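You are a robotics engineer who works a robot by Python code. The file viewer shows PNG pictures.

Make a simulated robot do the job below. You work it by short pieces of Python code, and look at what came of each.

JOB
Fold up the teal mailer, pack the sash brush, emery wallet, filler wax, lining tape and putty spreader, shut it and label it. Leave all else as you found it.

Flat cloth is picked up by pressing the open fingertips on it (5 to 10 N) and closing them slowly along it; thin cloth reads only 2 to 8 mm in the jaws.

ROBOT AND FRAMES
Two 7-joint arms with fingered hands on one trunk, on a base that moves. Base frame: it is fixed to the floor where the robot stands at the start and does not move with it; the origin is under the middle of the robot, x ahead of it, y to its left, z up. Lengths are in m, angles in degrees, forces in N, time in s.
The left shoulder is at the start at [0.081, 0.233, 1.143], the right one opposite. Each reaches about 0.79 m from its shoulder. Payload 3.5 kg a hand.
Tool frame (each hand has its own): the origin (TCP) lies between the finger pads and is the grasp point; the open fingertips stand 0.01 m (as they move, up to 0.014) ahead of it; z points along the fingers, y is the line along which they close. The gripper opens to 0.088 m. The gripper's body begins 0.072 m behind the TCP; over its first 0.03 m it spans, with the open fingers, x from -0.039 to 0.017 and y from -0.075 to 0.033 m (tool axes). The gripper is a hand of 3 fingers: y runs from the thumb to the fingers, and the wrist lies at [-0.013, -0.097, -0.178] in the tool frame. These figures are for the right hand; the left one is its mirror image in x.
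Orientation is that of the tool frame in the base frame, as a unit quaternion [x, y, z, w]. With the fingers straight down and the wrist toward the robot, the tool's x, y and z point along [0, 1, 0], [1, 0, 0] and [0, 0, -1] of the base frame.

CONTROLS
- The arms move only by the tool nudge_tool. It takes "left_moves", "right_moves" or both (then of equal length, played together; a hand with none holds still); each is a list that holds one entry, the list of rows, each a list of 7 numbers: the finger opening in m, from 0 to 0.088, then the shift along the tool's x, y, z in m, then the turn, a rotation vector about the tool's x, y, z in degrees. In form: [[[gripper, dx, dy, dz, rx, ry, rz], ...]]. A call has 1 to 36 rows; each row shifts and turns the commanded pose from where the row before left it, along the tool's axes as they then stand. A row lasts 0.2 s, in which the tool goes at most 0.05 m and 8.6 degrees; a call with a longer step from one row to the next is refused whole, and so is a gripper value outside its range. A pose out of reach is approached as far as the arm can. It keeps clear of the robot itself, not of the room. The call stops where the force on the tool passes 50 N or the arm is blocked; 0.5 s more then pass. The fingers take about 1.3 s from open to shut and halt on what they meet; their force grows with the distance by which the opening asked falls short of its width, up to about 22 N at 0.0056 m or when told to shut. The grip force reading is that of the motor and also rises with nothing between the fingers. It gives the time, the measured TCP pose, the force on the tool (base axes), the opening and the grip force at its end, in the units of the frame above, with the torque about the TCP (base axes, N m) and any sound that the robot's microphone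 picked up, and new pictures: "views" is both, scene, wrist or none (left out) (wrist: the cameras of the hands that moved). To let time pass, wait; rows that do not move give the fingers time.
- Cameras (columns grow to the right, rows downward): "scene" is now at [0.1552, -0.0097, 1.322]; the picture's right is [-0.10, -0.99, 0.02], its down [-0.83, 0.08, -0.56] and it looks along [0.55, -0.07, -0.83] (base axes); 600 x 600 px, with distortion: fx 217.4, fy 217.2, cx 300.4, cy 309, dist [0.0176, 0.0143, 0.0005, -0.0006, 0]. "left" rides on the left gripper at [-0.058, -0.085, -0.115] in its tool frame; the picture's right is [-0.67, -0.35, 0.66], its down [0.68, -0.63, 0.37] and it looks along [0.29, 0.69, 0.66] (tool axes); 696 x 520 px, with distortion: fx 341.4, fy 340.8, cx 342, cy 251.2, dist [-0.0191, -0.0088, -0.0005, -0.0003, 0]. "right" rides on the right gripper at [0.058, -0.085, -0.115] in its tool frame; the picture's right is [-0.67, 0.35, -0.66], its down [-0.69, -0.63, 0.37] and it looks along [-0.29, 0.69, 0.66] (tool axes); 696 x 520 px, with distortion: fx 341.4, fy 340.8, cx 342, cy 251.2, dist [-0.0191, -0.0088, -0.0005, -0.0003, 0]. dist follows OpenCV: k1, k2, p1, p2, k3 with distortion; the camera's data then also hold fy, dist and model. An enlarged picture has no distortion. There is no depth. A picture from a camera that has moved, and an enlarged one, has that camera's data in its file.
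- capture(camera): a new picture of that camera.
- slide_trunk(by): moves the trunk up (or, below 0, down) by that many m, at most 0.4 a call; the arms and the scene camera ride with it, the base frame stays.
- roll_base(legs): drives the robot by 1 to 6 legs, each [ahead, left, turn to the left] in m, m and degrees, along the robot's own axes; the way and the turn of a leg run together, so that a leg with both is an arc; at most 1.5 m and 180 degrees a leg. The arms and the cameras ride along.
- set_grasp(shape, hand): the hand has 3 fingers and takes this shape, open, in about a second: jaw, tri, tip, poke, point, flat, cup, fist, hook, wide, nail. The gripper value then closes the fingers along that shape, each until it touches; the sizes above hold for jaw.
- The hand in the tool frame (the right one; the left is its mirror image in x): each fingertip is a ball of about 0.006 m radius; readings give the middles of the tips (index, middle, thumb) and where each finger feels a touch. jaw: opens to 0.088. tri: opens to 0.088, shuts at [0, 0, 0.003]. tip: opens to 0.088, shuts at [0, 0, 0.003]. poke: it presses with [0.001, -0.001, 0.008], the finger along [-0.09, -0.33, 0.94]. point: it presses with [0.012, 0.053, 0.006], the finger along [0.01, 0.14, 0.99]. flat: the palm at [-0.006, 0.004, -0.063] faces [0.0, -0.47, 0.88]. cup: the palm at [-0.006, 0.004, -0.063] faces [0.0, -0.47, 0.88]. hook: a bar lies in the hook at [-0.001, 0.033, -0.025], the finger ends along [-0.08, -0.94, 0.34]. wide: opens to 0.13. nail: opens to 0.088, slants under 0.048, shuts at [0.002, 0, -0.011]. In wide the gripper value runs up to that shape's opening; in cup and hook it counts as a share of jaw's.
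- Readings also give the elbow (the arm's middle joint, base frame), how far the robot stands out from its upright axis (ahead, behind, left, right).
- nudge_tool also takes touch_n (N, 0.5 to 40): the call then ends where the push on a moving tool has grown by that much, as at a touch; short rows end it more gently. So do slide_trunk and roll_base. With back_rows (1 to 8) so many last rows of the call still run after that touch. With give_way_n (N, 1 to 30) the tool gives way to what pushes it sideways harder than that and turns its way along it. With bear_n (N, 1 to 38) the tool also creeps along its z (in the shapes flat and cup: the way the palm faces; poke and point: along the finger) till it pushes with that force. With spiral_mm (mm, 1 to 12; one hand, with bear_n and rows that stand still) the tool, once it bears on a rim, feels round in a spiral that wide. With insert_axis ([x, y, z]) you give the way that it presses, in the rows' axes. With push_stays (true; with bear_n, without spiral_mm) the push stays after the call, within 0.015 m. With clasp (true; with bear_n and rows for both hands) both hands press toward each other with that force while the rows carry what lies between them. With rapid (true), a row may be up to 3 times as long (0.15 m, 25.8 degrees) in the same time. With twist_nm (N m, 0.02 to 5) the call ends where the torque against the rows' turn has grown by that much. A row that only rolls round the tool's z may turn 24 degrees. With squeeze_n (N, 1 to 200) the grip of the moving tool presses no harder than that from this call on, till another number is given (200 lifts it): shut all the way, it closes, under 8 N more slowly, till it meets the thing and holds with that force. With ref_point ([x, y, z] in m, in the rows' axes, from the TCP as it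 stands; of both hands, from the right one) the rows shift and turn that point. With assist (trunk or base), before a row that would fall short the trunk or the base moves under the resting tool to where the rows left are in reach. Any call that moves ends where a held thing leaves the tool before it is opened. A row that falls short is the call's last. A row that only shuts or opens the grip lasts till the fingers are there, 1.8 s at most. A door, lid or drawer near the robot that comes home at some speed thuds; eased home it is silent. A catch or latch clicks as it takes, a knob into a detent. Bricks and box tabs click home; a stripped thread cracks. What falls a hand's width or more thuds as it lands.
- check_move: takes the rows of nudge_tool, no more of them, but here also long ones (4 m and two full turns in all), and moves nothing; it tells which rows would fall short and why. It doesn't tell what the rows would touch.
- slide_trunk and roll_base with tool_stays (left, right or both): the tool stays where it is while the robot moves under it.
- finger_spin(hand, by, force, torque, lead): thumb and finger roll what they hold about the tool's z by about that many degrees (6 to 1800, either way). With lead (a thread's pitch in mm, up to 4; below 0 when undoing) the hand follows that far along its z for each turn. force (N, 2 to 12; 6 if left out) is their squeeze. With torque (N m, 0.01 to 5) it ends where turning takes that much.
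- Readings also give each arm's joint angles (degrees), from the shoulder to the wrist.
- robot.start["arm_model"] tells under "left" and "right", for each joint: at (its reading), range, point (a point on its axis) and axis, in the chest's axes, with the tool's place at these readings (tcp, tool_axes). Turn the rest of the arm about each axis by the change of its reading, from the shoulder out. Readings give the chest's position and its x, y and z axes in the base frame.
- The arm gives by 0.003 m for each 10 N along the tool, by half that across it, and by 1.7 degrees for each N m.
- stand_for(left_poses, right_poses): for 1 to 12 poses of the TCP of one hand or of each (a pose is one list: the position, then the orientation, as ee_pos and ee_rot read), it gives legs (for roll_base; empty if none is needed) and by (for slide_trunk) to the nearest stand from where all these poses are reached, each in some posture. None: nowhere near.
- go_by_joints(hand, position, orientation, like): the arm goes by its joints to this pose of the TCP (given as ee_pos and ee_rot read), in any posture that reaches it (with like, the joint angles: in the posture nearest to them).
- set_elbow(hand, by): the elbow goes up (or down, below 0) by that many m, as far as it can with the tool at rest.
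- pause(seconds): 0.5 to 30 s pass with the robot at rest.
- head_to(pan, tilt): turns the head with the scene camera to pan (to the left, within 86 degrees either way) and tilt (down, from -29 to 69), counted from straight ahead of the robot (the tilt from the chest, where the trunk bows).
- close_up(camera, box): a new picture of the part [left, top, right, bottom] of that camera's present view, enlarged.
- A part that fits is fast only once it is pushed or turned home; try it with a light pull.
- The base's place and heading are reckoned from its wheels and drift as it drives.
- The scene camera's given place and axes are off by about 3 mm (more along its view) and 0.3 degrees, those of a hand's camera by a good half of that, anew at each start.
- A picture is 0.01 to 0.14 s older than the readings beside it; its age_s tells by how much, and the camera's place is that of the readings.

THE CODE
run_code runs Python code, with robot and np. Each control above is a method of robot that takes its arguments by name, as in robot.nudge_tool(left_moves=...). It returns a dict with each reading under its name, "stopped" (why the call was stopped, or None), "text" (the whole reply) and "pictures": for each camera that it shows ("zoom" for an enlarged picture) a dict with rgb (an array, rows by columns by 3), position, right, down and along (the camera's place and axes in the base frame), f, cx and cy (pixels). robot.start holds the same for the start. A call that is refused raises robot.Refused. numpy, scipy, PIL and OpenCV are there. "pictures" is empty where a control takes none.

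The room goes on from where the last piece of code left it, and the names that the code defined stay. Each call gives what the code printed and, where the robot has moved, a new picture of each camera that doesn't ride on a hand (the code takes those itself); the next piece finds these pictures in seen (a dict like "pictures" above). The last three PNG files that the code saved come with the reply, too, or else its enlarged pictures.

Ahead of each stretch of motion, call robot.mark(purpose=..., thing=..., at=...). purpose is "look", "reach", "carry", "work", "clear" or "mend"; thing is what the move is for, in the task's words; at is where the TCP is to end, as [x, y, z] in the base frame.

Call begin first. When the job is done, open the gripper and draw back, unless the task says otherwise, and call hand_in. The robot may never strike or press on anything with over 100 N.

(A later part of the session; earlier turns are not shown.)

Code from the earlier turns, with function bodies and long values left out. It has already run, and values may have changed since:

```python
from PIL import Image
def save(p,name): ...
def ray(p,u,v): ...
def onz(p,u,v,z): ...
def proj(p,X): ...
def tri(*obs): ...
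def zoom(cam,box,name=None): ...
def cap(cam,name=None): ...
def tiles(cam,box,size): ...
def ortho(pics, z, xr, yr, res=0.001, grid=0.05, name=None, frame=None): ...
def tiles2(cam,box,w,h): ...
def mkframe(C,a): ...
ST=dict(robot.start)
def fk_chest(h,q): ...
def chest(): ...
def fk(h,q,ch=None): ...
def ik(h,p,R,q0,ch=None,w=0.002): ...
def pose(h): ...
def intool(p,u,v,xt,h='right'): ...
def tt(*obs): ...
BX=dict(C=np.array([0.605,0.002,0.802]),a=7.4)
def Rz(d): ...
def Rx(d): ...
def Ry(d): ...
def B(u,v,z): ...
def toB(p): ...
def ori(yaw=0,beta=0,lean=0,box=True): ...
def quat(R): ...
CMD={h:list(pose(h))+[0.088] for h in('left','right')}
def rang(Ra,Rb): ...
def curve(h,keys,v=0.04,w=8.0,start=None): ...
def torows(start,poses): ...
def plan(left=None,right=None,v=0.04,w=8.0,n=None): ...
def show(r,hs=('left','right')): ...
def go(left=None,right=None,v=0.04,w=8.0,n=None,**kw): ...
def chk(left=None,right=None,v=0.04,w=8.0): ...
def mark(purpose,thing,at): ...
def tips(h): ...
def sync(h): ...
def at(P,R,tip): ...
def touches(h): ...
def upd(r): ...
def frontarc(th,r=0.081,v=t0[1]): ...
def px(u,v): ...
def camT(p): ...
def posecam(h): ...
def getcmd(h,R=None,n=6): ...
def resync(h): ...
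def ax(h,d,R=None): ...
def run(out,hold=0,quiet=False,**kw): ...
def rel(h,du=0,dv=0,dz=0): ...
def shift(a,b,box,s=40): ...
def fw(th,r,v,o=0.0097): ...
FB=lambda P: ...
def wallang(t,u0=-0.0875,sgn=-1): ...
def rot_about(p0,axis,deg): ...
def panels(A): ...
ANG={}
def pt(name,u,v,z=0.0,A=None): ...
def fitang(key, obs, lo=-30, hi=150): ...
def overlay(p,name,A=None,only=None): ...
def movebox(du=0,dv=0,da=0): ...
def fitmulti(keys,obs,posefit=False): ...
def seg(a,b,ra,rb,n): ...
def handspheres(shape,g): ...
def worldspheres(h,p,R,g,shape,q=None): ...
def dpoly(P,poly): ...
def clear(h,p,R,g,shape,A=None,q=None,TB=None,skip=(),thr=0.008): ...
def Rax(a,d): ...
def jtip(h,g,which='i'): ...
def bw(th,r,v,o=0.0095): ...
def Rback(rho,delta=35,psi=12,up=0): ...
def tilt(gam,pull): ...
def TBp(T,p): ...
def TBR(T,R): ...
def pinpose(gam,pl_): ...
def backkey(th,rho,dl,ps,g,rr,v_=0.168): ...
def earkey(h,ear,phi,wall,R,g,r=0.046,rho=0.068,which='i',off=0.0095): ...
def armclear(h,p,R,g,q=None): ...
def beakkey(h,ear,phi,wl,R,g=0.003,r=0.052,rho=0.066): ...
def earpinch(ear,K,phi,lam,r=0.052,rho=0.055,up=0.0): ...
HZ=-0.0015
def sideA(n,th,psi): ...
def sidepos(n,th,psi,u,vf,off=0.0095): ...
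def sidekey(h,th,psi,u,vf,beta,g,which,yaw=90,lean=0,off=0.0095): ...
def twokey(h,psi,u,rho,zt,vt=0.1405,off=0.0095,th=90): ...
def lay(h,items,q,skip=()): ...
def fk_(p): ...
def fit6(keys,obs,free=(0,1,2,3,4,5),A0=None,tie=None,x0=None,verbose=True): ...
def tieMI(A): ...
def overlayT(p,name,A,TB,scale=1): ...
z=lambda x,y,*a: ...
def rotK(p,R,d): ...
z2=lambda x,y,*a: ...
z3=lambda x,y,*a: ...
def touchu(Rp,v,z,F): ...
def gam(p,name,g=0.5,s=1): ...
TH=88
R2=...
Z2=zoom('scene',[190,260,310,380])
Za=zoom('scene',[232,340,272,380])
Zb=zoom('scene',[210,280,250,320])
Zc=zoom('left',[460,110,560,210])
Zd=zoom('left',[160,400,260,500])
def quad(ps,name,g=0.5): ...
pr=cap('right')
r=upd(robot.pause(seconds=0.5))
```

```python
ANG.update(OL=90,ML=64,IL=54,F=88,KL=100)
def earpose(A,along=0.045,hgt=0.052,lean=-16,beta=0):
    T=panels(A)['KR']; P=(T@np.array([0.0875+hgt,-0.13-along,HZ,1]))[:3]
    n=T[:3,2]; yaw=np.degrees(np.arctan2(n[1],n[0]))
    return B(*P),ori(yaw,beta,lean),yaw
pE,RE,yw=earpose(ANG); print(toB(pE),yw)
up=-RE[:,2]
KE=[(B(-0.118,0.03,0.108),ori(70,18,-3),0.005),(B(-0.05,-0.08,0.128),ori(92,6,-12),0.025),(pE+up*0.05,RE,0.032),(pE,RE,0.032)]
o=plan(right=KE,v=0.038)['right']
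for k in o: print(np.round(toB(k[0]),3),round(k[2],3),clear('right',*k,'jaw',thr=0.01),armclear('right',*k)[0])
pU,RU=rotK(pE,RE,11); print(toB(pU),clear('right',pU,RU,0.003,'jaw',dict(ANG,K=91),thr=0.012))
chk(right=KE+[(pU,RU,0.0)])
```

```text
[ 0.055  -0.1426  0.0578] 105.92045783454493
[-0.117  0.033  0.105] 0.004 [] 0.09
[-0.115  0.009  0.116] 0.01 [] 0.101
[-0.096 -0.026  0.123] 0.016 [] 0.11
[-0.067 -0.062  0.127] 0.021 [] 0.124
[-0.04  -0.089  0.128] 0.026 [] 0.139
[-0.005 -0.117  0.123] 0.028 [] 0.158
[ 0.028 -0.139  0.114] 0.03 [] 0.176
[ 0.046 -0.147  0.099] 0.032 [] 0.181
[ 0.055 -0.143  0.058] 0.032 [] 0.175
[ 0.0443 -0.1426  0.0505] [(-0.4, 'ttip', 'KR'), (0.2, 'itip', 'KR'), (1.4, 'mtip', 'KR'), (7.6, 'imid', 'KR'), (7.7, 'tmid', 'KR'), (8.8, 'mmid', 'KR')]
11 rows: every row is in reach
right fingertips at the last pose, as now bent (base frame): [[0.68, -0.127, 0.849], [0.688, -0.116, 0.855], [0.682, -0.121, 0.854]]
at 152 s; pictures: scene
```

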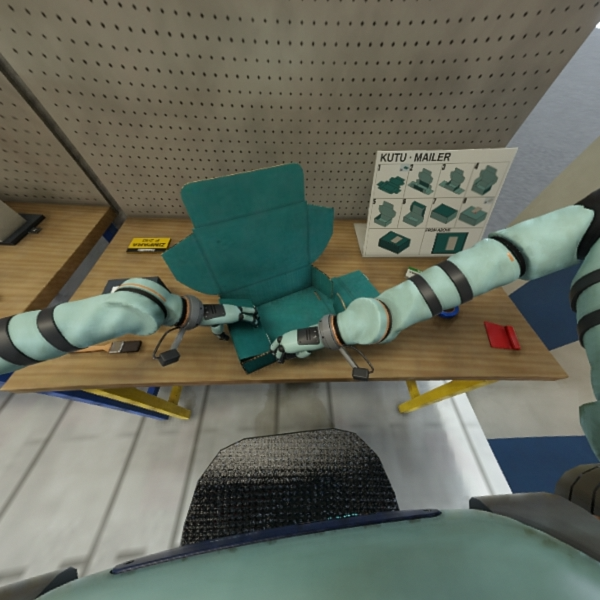

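```python
resync('left'); pL,RL=pose('left')
mark('mend','teal mailer: back ear wedged under the inner wall; draw the back wall upright',pU)
oR=plan(right=KE,v=0.038)['right']; oR+= [(pE,RE,0.016),(pE,RE,0.0),(pE,RE,0.0)]
n=len(oR); oL=plan(left=[(B(-0.002,0.113,0.0595),ori(-90,7.5),0.064)],n=n)['left']
oL=[(p,R,0.064) for p,R,g in oL]
r=run({'left':oL,'right':oR})
print(touches('left'),touches('right'))
Z2=zoom('scene',[190,240,400,390]); overlayT(Z2,'s.png',ANG,np.eye(4),2); pl=cap('left','l.png'); pr=cap('right','r.png')
```

```text
left err mm [-0.4  0.1  0. ] cmd-target [-0.6  0.1 -0.4] deg 0.66
  right err mm [-1.2  1.3 -1. ] cmd-target [0.  0.3 0.3] deg 0.14
t 157.0 stopped: None
  left pos [0.5516, 0.1001, 0.8625] box [-0.0024  0.1131  0.0595] F [-0.5  1.2  0.6] gap 0.0646 gf 0.1 q [54.9, 66.2, -56.4, 126.8, 85.1, -51.3, 13.8] elb [0.3947, 0.4727, 1.049]
  right pos [0.6915, -0.1196, 0.8598] box [ 0.0538 -0.1412  0.0568] F [-0.7  0.2  0.1] gap 0.0003 gf 0.0 q [99.4, 50.4, -107.9, 75.3, -42.0, 63.2, 44.2] elb [0.4996, -0.3579, 1.1689]
  > left_touch: [-, [0.0108, 0.0356, 0.0088], [0.0, -0.0335, 0.0034]]
  > right_touch: [[0.0037, 0.0001, 0.006], [-0.0102, 0.0031, 0.0039], [0.0015, -0.0028, 0.0016]]
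  > left joints allow a turn about the tool's z of: [260.0, -90.0]
  > right joints allow a turn about the tool's z of: [170.0, -210.0]
[None, array([0.0085, 0.0767, 0.055 ]), array([-0.0025,  0.1459,  0.0521])] [array([ 0.0519, -0.1417,  0.05  ]), array([ 0.0634, -0.1353,  0.0559]), array([ 0.0536, -0.1442,  0.0549])]
at 157 s; pictures: scene, s.png, l.png, r.png
```

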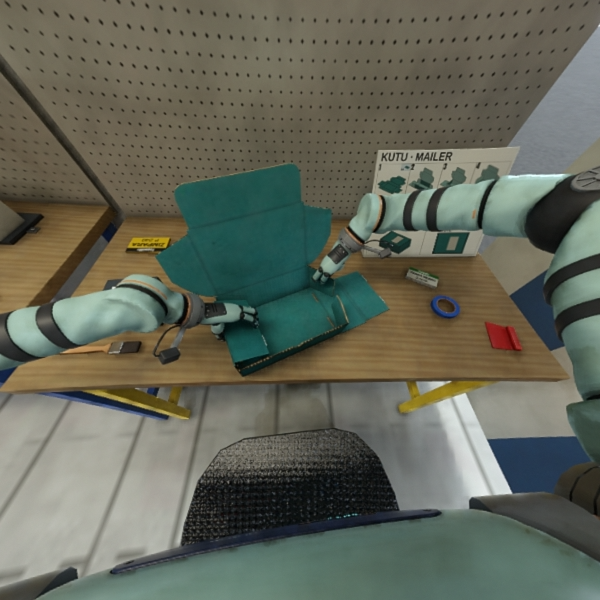

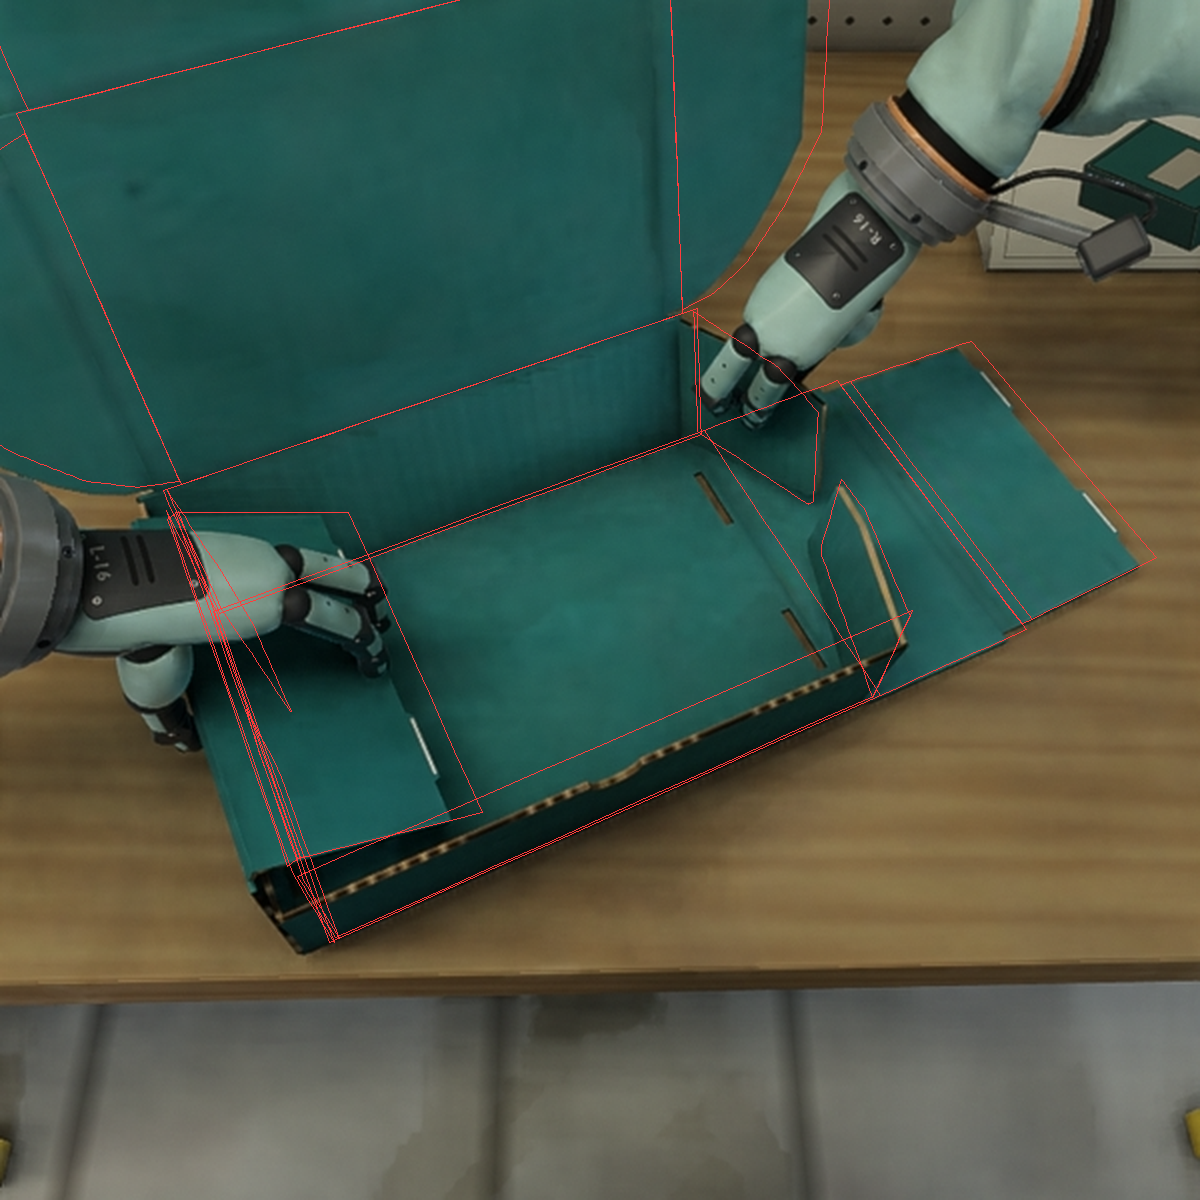

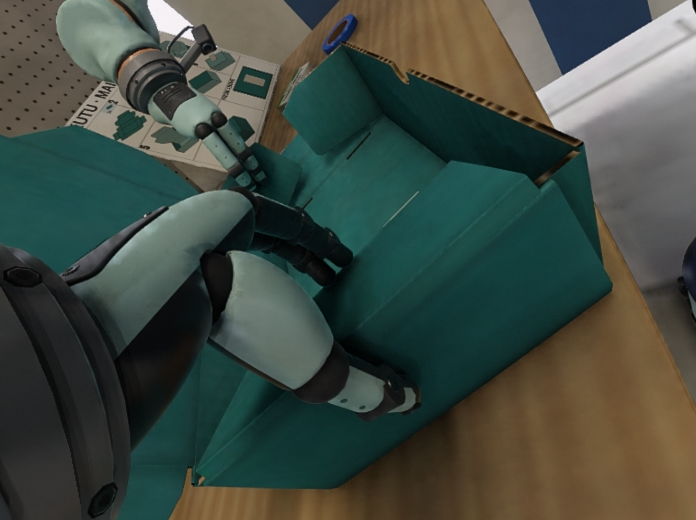

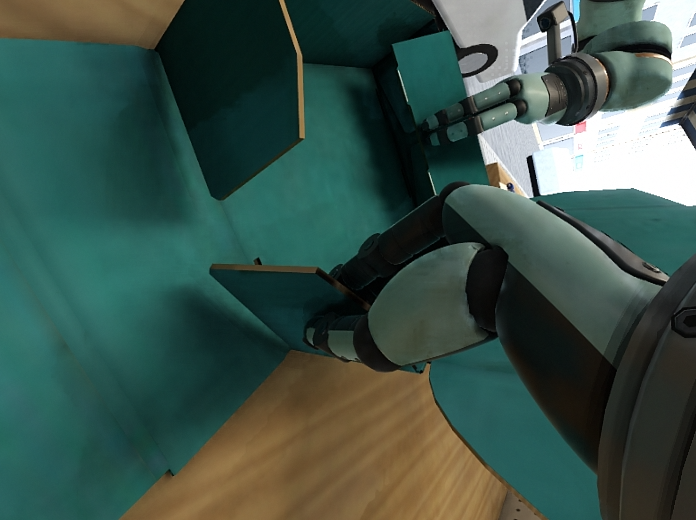

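```python
Z2=zoom('scene',[190,240,400,390]); gam(Z2,'s.png',0.8,2); Zr=zoom('right',[330,10,530,210]); gam(Zr,'r.png',0.45); pl=cap('left','l.png'); pr=cap('right')
```

```text
at 157 s; pictures: s.png, r.png, l.png
```

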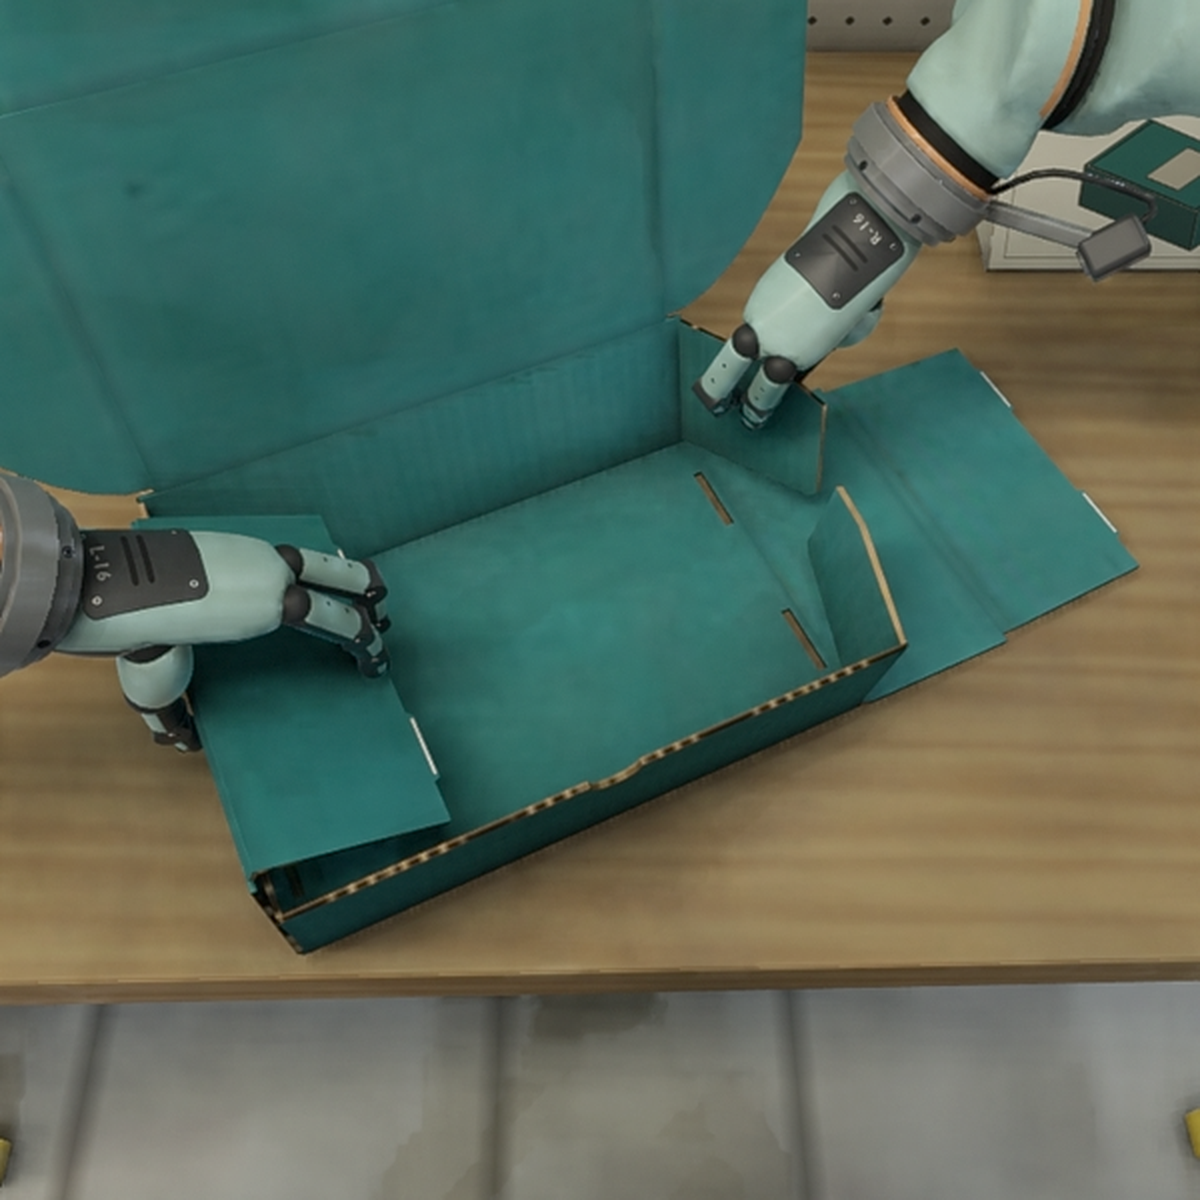

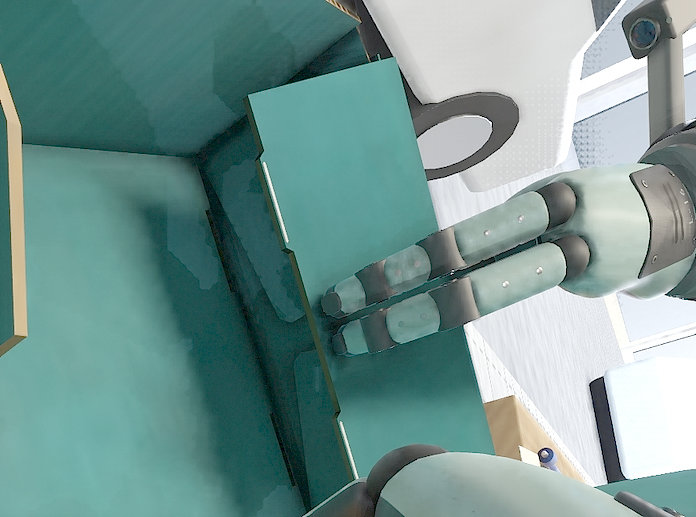

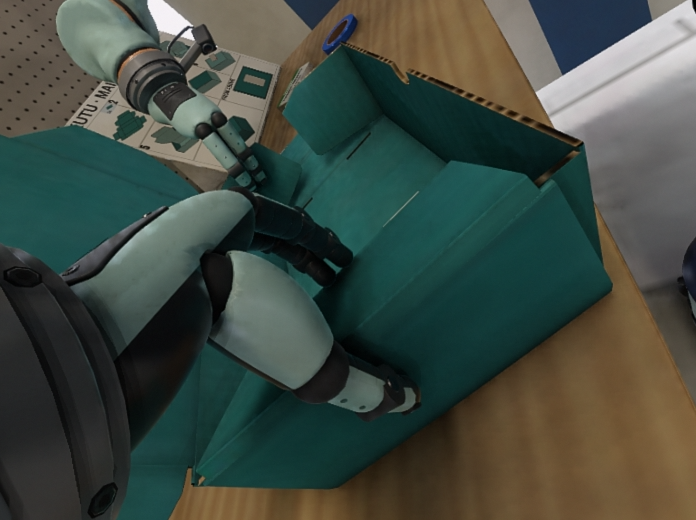

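```python
obs=[z2(450,820,'IL',-.081,.299,-.003),z2(323,516,'IL',.081,.299,-.003),z2(251,894,'OL',-.0875,.215,-.003),z2(279,917,'F',-.168,.13,-.0015),z2(905,645,'F',-.168,-.13,-.0015),z2(303,952,'base',-.089,.132,-.003),z2(1138,567,'IR',-.081,-.299),z2(958,349,'IR',.081,-.299),z2(1004,641,'OR',-.0875,-.215),z2(699,474,'base',.064,-.127),z2(730,523,'base',.028,-.127),z2(786,610,'base',-.028,-.127),z2(141,497,'K',.168,.13,-.0015),z2(680,319,'K',.168,-.13,-.0015),z2(817,493,'KR',.0895,-.212,-.0015),z2(825,405,'KR',.15,-.212,-.0015),z2(841,488,'FR',-.15,-.212,-.0015),z2(808,543,'FR',-.0895,-.212,0),z2(802,137,'WR',.243,-.194),
 (pl,450,160,'IL',-.081,.299,-.003),(pl,583,143,'F',-.168,.13,-.003),(pl,553,180,'OL',-.0875,.215,-.003),(pl,612,289,'base',-.0875,.1325,-.003),(pl,335,489,'base',.0875,.1325,-.003),(pl,197,484,'OL',.0875,.215,-.003),(pl,344,43,'F',-.168,-.13,-.0015)]
A1,TB1=fit6(['OL','IL','F','K','KR','FR'],obs,A0=dict(ANG))
A1,TB1=fit6(['OL','IL','F','K','KR','FR'],obs,A0=dict(ANG),free=(0,1,5))
for e in (85,90,95,100):
    A=dict(A1,FL=e,KL=e)
    print(e,[np.round(proj(Zr,B(*(TB1[:3,:3]@pt(n,s*.0895,.212,0,A)+TB1[:3,3])))[0]) for n,s in(('FL',-1),('KL',1))])
overlayT(Zr,'r.png',dict(A1,FL=90,KL=90),TB1)
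```

```text
{'OL': 88.8, 'IL': 55.3, 'F': 80.5, 'K': 79.4, 'KR': 62.2, 'FR': 76.4} pose mm/deg [ 0.5 10.   0.4  0.6 -0.1 -0.2] 
res [[2.5, -0.7], [1.4, -1.2], [0.1, -3.3], [0.4, -0.8], [1.0, -0.3], [1.9, 1.3], [0.0, 0.7], [-1.3, 0.5], [1.6, -0.7], [-0.2, -1.2], [0.7, -0.0], [0.1, -0.6], [-0.6, -2.4], [-0.3, -2.7], [0.2, 1.5], [-0.1, -1.5], [0.5, 0.2], [-0.2, 2.6], [2.6, 1.3], [1.9, 1.6], [1.7, -0.9], [0.5, 0.5], [1.7, 1.3], [0.7, 1.3], [0.1, 3.1], [-2.3, -0.0]]
{'OL': 89.5, 'IL': 54.4, 'F': 80.4, 'K': 79.8, 'KR': 62.2, 'FR': 76.4} pose mm/deg [ 0.5 10.   0.   0.   0.  -0.3] 
res [[3.0, -0.9], [2.4, -1.1], [0.3, -3.2], [-0.5, -0.0], [0.5, -0.2], [2.0, 1.6], [1.4, -0.4], [-0.1, -0.9], [2.3, -1.3], [0.0, -1.5], [0.9, -0.3], [0.3, -0.9], [-0.6, -0.9], [-0.5, -2.6], [0.4, 1.4], [-0.3, -1.4], [0.2, -0.0], [0.1, 2.2], [2.1, 1.0], [1.8, 2.1], [3.0, 1.0], [0.7, 2.0], [2.1, 2.4], [2.1, 1.3], [2.2, 3.1], [-2.6, -1.3]]
85 [array([274., 327.]), array([285., 358.])]
90 [array([269., 330.]), array([280., 360.])]
95 [array([263., 331.]), array([275., 363.])]
100 [array([257., 330.]), array([270., 368.])]
at 157 s; pictures: r.png
```

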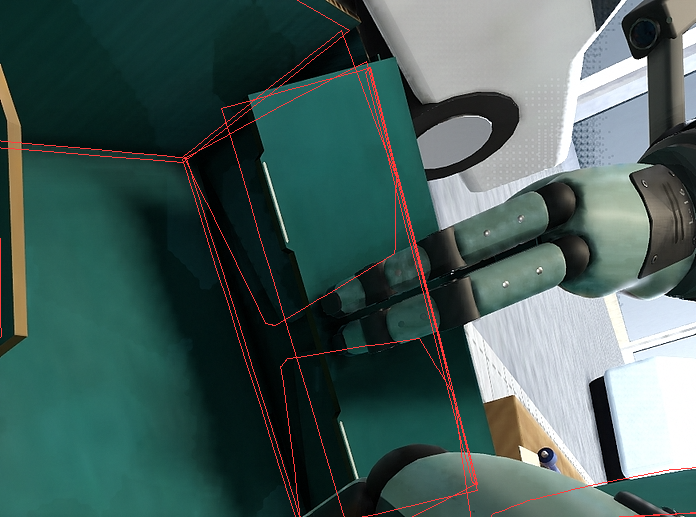

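```python
ANG.update({k:float(v) for k,v in A1.items()}); ANG.update(FL=90,KL=90); movebox(TB1[0,3],TB1[1,3],np.degrees(np.arctan2(TB1[1,0],TB1[0,0])))
Zb2=zoom('scene',[205,280,245,320]); Za2=zoom('scene',[228,340,268,380]); Zc2=zoom('right',[420,0,480,60])
quad([Zb,Zb2,Za2,Zc2],'s.png')
print(toB(pose('left')[0]),toB(tips('left')),toB(pose('right')[0]))
```

```text
box {'C': array([0.5896, 0.0043, 0.803 ]), 'a': np.float64(19.714353396421295)}
[-0.0035  0.103   0.0595] [[-0.0083  0.0666  0.0599]
 [ 0.0059  0.0662  0.0604]
 [-0.0036  0.1409  0.0519]] [ 0.0541 -0.151   0.0568]
at 157 s; pictures: s.png
```

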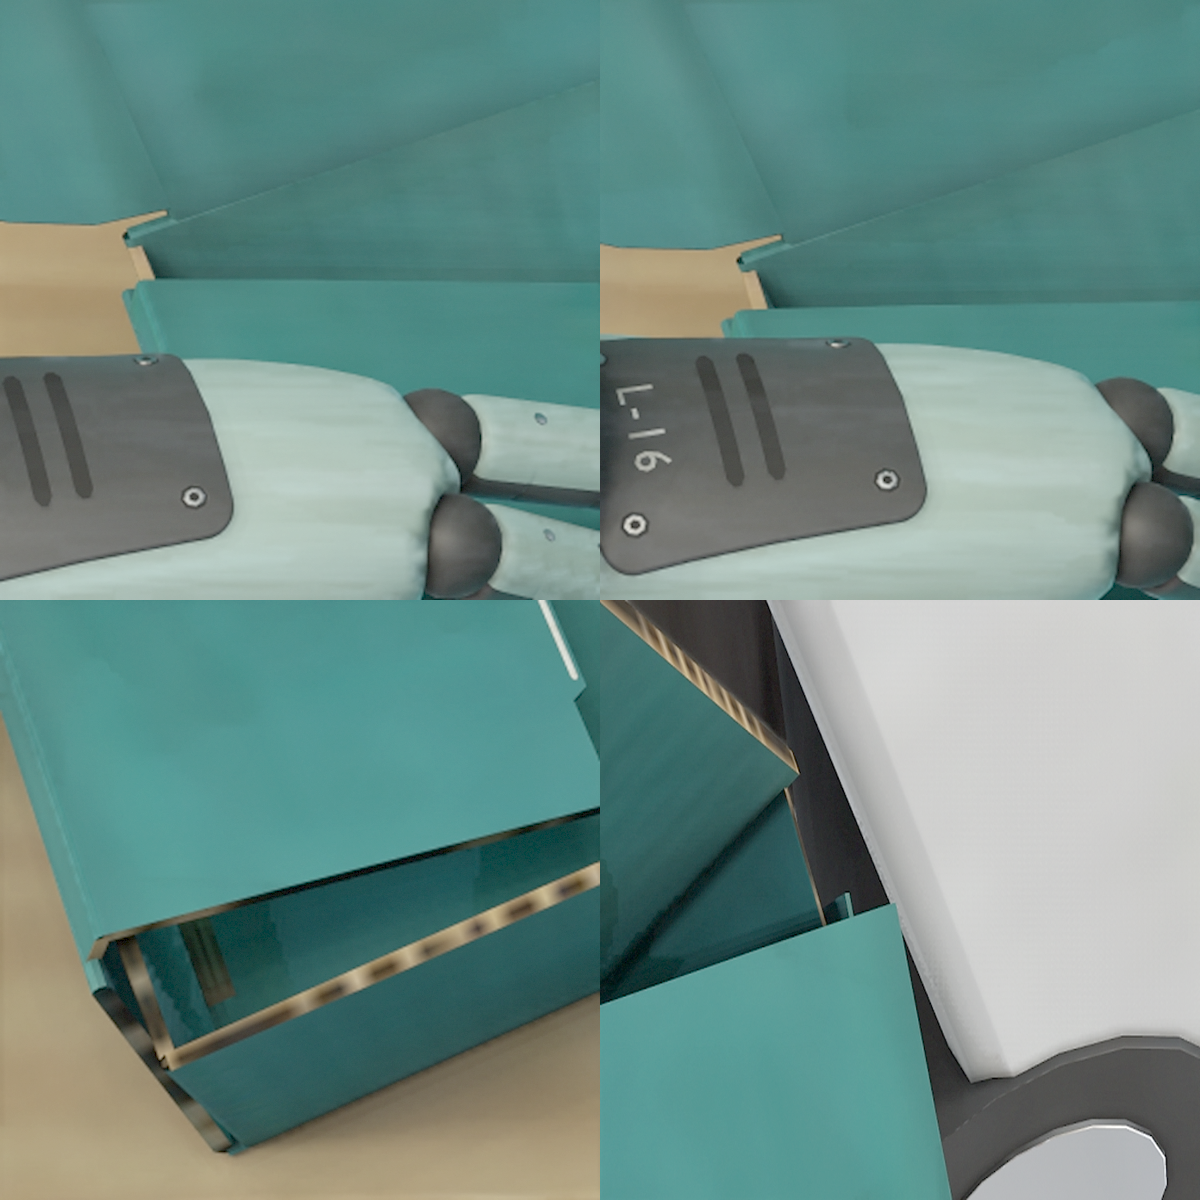

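```python
pU,RU=rotK(CMD['right'][0],CMD['right'][1],10.5)
mark('work','teal mailer: hold the back wall upright',pU)
r=go(right=[(pU,RU,0.0)],n=3,hold=1,bear_n=9,insert_axis=ax('right',[0,0,-1]),push_stays=True)
print(r['left_wrist_force'],touches('left'))
ANG['K']=90.5
Z2=zoom('scene',[190,240,400,390]); overlayT(Z2,'s.png',ANG,np.eye(4),2); Zr=zoom('right',[300,0,560,220]); gam(Zr,'r.png',0.5)
```

```text
right err mm [-1.6  1.1 -2.1] cmd-target [-1.7 -0.2 -5.1] deg 0.19
t 158.0 stopped: None
  right pos [0.6816, -0.1234, 0.8518] box [ 0.0435 -0.1512  0.0488] F [-0.2 -0.   4.2] gap 0.0 gf 22.6 q [96.2, 57.2, -105.5, 87.1, -41.7, 47.2, 44.2] elb [0.4835, -0.3929, 1.1618]
  > left_touch: [[-0.0052, 0.0353, 0.0077], -, [0.0003, -0.0314, 0.0028]]
  > right_still pressing with: 9
  > right_touch: [[0.0051, -0.0002, 0.0044], [-0.0088, 0.0021, 0.0034], [0.0002, -0.0032, 0.0019]]
  > right joints allow a turn about the tool's z of: [220.0, -200.0]
[-0.9, 0.2, 1.5] [array([-0.0088,  0.0672,  0.056 ]), None, array([-0.0038,  0.134 ,  0.0529])]
at 158 s; pictures: scene, s.png, r.png
```

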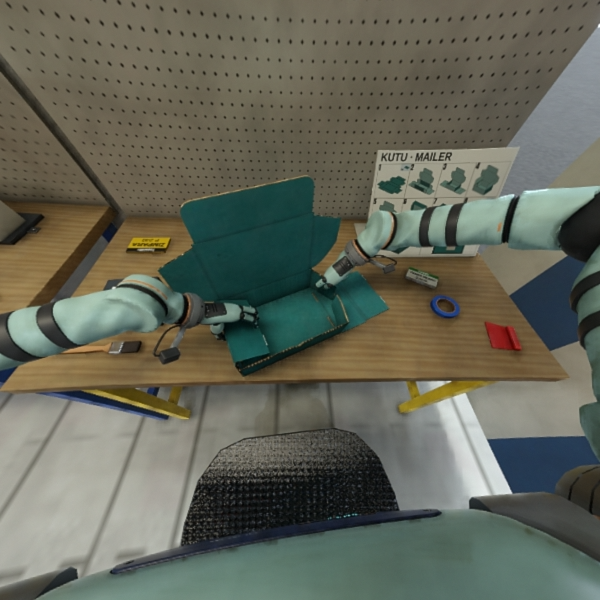

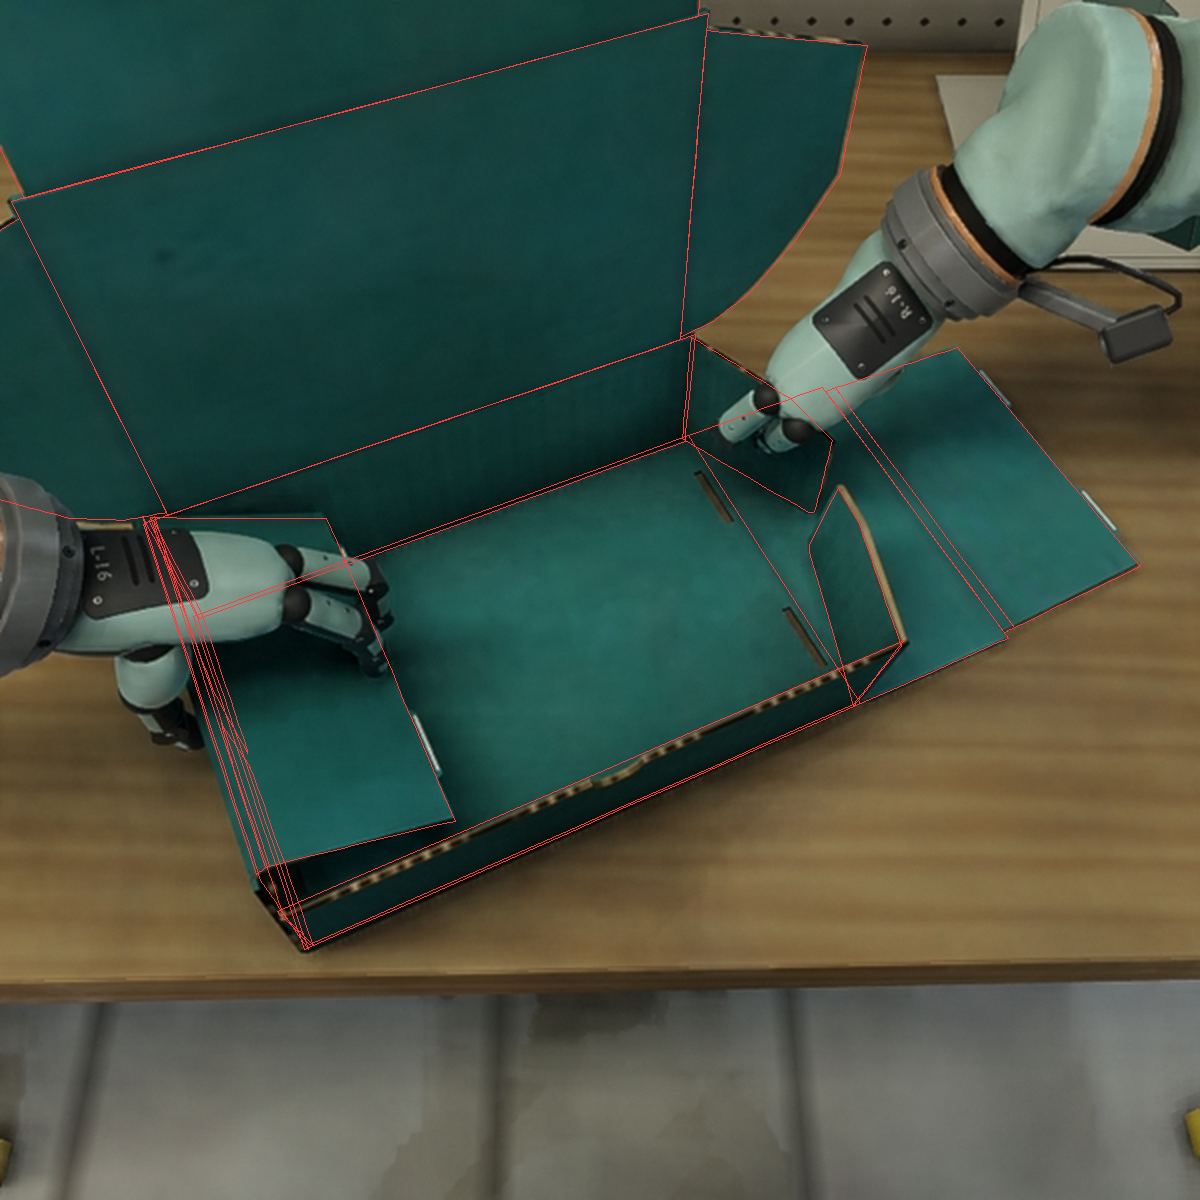

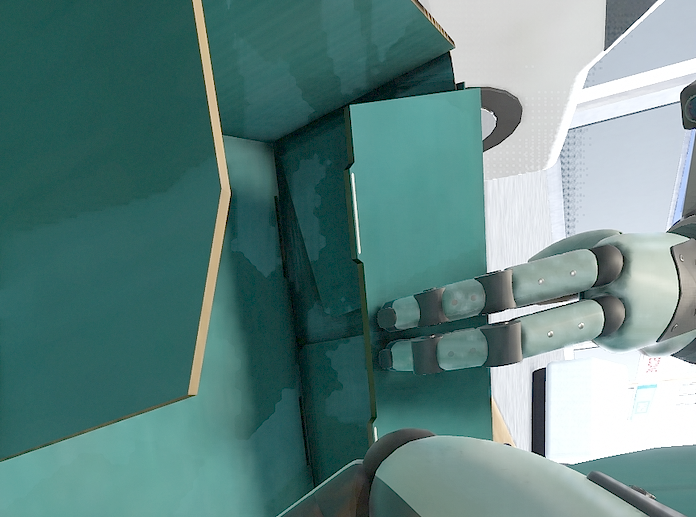

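```python
TH=90; resync('left')
R2=[twokey('left',psi,-0.002,rho,zt,vt,th=TH) for psi,rho,zt,vt in[(131,.0655,.045,.141),(146,.062,.037,.1405),(160,.059,.031,.1405)]]
for k,A in R2: print(np.round(toB(k[0]),3),round(k[2],3),clear('left',*k,'jaw',A,thr=0.005))
mark('work','teal mailer: roll the left inner wall',R2[-1][0][0])
r=go(left=[k for k,A in R2],n=8,touch_n=9)
print(touches('left'),r['left_fingertips'])
ANG.update({k:v for k,v in R2[-1][1].items() if k in('OL','ML','IL')})
Z2=zoom('scene',[190,260,310,380]); overlayT(Z2,'s.png',ANG,np.eye(4),2); Zr=zoom('right',[300,0,560,220]); gam(Zr,'r.png',0.5)
```

```text
[-0.004  0.106  0.049] 0.055 [(-1.5, 'tmid', 'OL'), (-0.8, 'ttip', 'OL'), (0.0, 'itip', 'IL'), (-0.0, 'mtip', 'IL'), (0.7, 'tmid', 'ML'), (5.0, 'tmid', 'IL')]
[-0.004  0.113  0.039] 0.042 [(-1.0, 'ttip', 'OL'), (-0.1, 'itip', 'IL'), (0.1, 'mtip', 'IL'), (0.2, 'tmid', 'OL'), (0.7, 'tprox', 'ML'), (0.9, 'tprox', 'OL'), (1.3, 'tmid', 'ML'), (4.1, 'ttip', 'FL')]
[-0.004  0.12   0.033] 0.028 [(-0.7, 'ttip', 'OL'), (-0.3, 'itip', 'IL'), (0.3, 'mtip', 'IL'), (2.0, 'tprox', 'OL'), (3.0, 'tprox', 'ML'), (3.3, 'tmid', 'OL'), (3.7, 'ttip', 'FL')]
  left err mm [ -0.7 -15.1  16.8] cmd-target [  0.1 -14.6  15.6] deg 2.59
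t 159.5 stopped: stopped in row 5 (left hand): the force on the tool changed by as much as was asked; the commanded pose now lies on the row's line, as far along as the tool got
  left pos [0.5499, 0.1013, 0.8532] box [-0.0047  0.1047  0.0502] F [-0.3  1.4  3.6] gap 0.0565 gf 5.1 q [59.4, 64.2, -59.8, 125.4, 87.0, -58.8, 17.9] elb [0.4105, 0.4623, 1.0534]
  > left_touch: [[-0.005, 0.0326, 0.0071], [0.0081, 0.0348, 0.009], [0.0003, -0.0285, 0.0031]]
  > right_still pressing with: 9
  > right_touch: [[0.0059, 0.0008, 0.0045], [-0.0091, 0.0023, 0.003], [0.0003, -0.0025, 0.0013]]
  > left joints allow a turn about the tool's z of: [260.0, -90.0]
  > stopped in row 5 (left hand): the force on the tool changed by as much as was asked; the commanded pose now lies on the row's line, as far along as the tool got
[array([-0.0097,  0.0721,  0.0432]), array([0.0035, 0.0699, 0.0414]), array([-0.0044,  0.1332,  0.047 ])] [[-0.0047, 0.0357, 0.0036], [0.0091, 0.036, 0.0028], [-0.0003, -0.0336, 0.0031]]
at 159 s; pictures: scene, s.png, r.png
```

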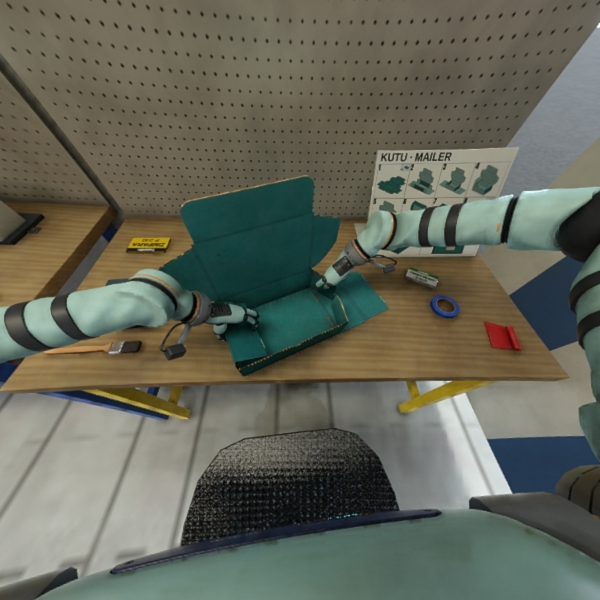

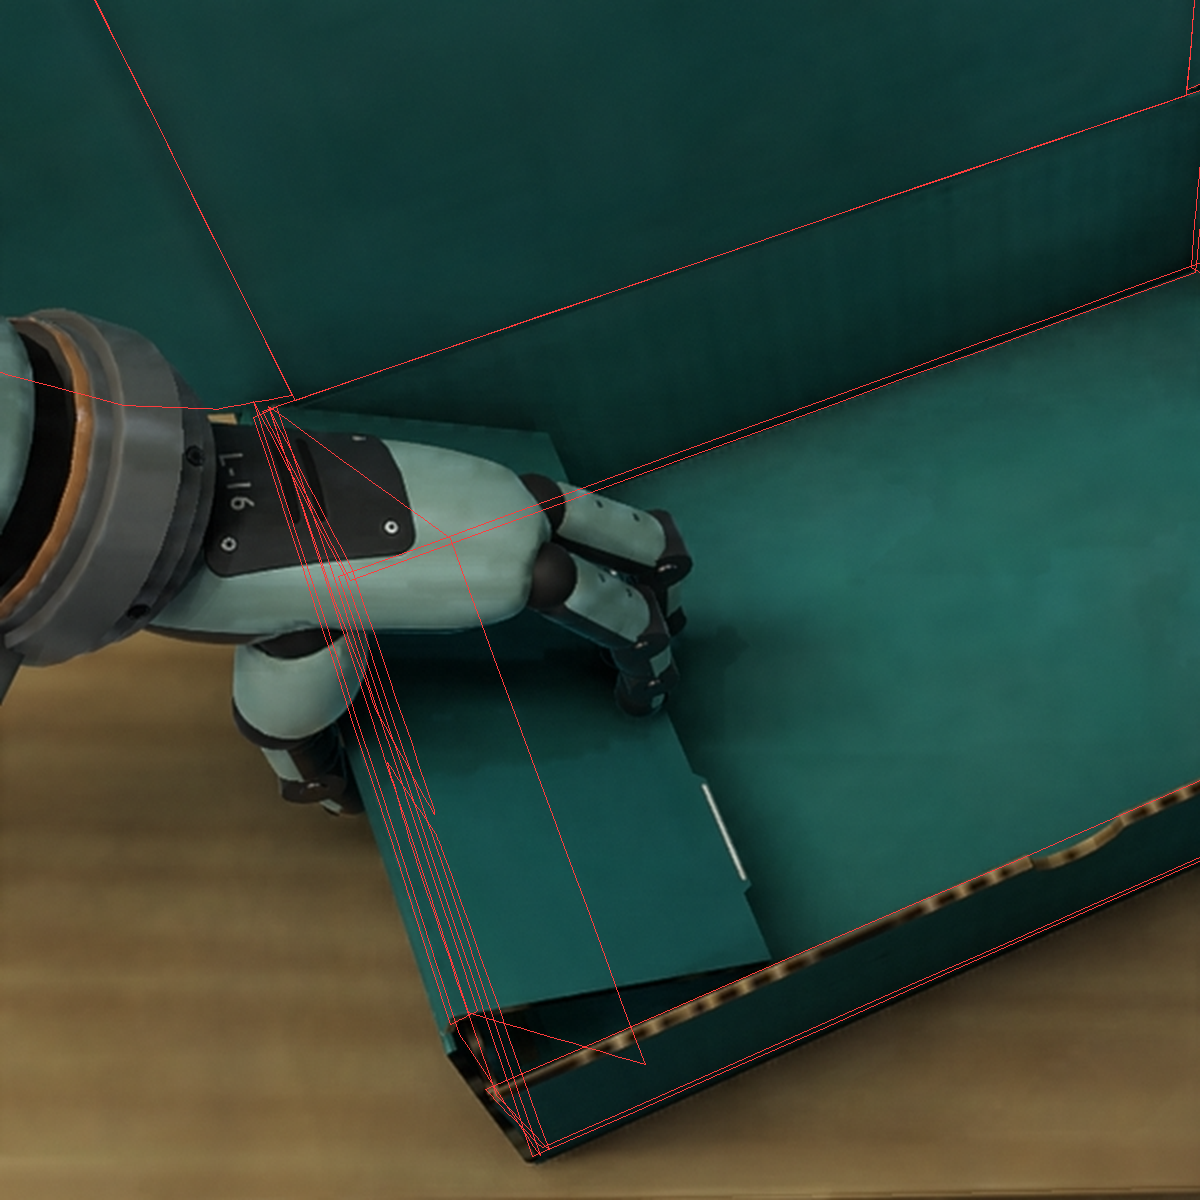

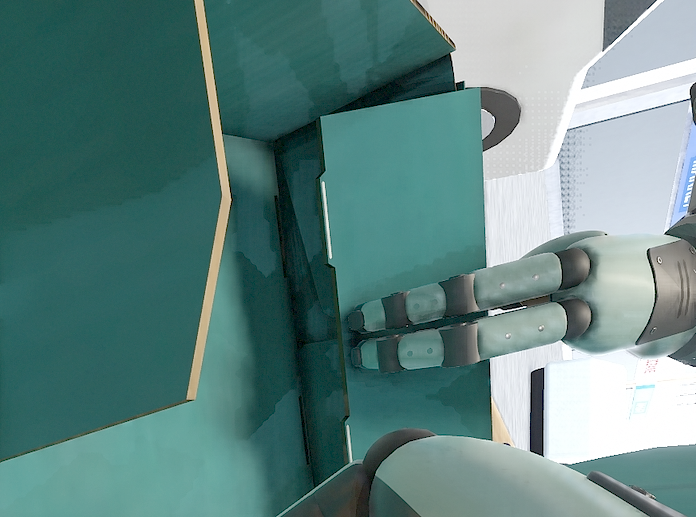

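```python
CMD['left'][2]=0.052
R2=[twokey('left',psi,-0.002,rho,zt,vt,th=TH) for psi,rho,zt,vt in[(144,.0635,.039,.1405),(158,.060,.032,.1405),(168,.057,.029,.1405)]]
r=go(left=[k for k,A in R2],n=8,touch_n=18)
print(touches('left'),r['left_fingertips'])
ANG.update({k:v for k,v in R2[-1][1].items() if k in('OL','ML','IL')})
Z2=zoom('scene',[190,260,310,380]); overlayT(Z2,'s.png',ANG,np.eye(4),2); Zr=zoom('right',[300,0,560,220]); gam(Zr,'r.png',0.5)
```

```text
left err mm [  0.6 -15.3  18.2] cmd-target [  0.5 -14.8  15.4] deg 0.44
t 160.9 stopped: stopped in row 4 (left hand): the force on the tool changed by as much as was asked; the commanded pose now lies on the row's line, as far along as the tool got
  left pos [0.5498, 0.1055, 0.8528] box [-0.0034  0.1087  0.0498] F [ 0.6 -0.8  4.2] gap 0.0564 gf 5.3 q [60.8, 63.6, -61.1, 125.0, 87.9, -61.3, 19.4] elb [0.4152, 0.4564, 1.0611]
  > left_touch: [[-0.0051, 0.0337, 0.0066], [0.0093, 0.0359, 0.0089], [-0.0005, -0.0253, 0.0029]]
  > right_still pressing with: 9
  > right_touch: [[0.0053, 0.0005, 0.0043], [-0.0089, 0.0022, 0.0033], [0.0, -0.0027, 0.0015]]
  > left joints allow a turn about the tool's z of: [260.0, -90.0]
  > stopped in row 4 (left hand): the force on the tool changed by as much as was asked; the commanded pose now lies on the row's line, as far along as the tool got
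[array([-0.0085,  0.0753,  0.0419]), array([0.0059, 0.0732, 0.0396]), array([-0.0038,  0.1341,  0.0479])] [[-0.0046, 0.0361, 0.0032], [0.0088, 0.0381, 0.0027], [0.0004, -0.0318, 0.0027]]
at 161 s; pictures: scene, s.png, r.png
```

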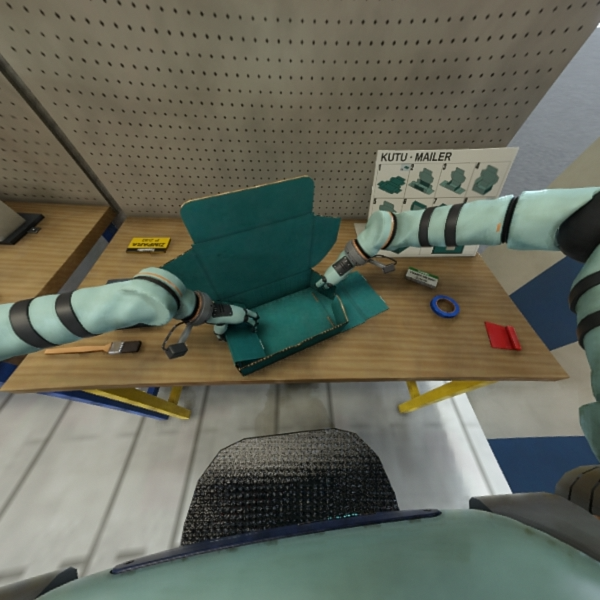

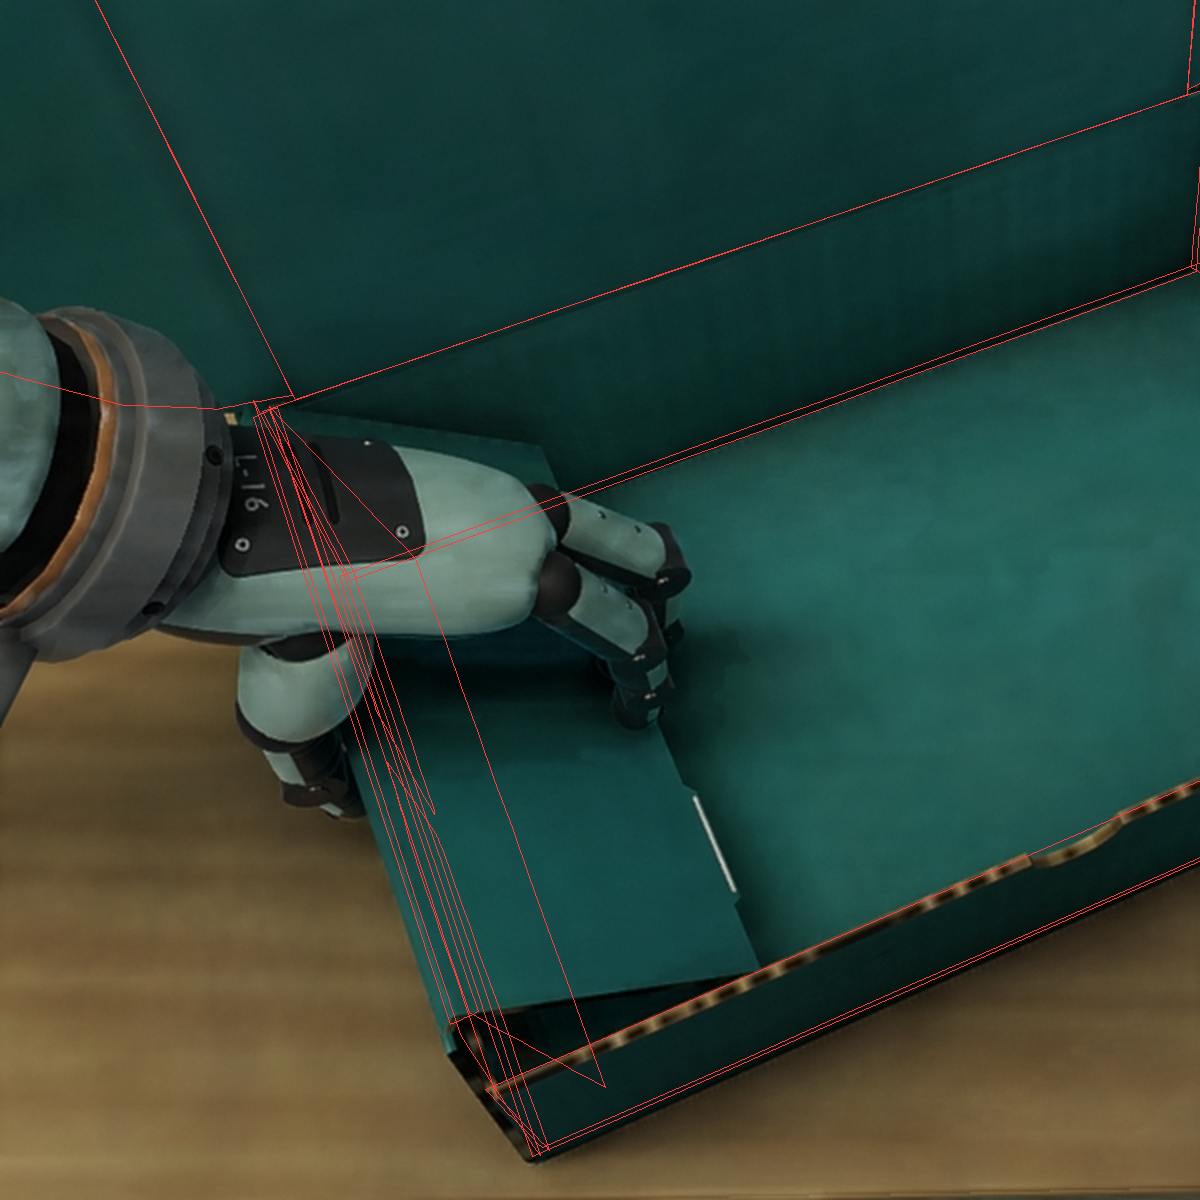

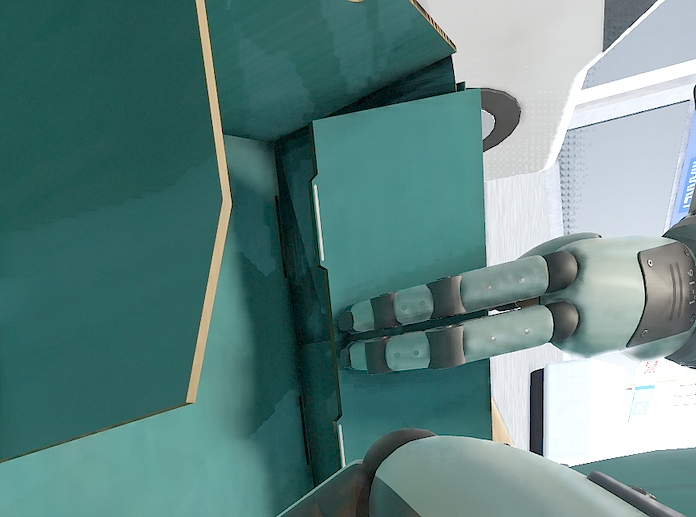

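```python
ANG.update(OL=89.5,ML=70,IL=61); CMD['left'][2]=0.05; resync('right')
def earsR(lean=78,roll=6,yaw=0): return ori(yaw,0,lean)@Rz(roll)
for roll in(-6,6):
    R=earsR(78,roll); S=handspheres('jaw',0.088); Rb=Rz(BX['a']).T@R
    print(roll,[(k,np.round(Rb@S[k][1][0]-[0,0,S[k][1][1]],4)) for k in('mmid','tmid')])
A81=dict(ANG,K=81,F=80.4,KR=70); A90=dict(ANG,K=90,F=90,KR=70)
def land(R,g,A,u,v):
    for z_ in np.arange(0.12,0.05,-0.0005):
        c=[x for x in clear('right',B(u,v,z_),R,g,'jaw',A,thr=0.0)]
        if c: return z_,clear('right',B(u,v,z_),R,g,'jaw',A,thr=0.008)
for roll in(-6,6):
    print(roll,land(earsR(78,roll),0.088,A81,-0.002,-0.127)); print(land(earsR(78,roll),0.066,A90,-0.002,-0.127))
```

```text
-6 [('mmid', array([ 0.0478, -0.0212, -0.0089])), ('tmid', array([-0.0418, -0.0293, -0.007 ]))]
6 [('mmid', array([ 0.0456, -0.0232, -0.0185])), ('tmid', array([-0.0418, -0.0275,  0.0016]))]
-6 (np.float64(0.08999999999999997), [(-0.4, 'tmid', 'FR'), (0.6, 'mmid', 'KR'), (6.9, 'ttip', 'FR')])
(np.float64(0.08299999999999996), [(-0.2, 'mmid', 'KR'), (0.7, 'tmid', 'FR'), (7.0, 'ttip', 'FR')])
6 (np.float64(0.09849999999999998), [(-0.0, 'mmid', 'KR')])
(np.float64(0.09099999999999997), [(-0.3, 'mmid', 'KR')])
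at 161 s; pictures: scene
```

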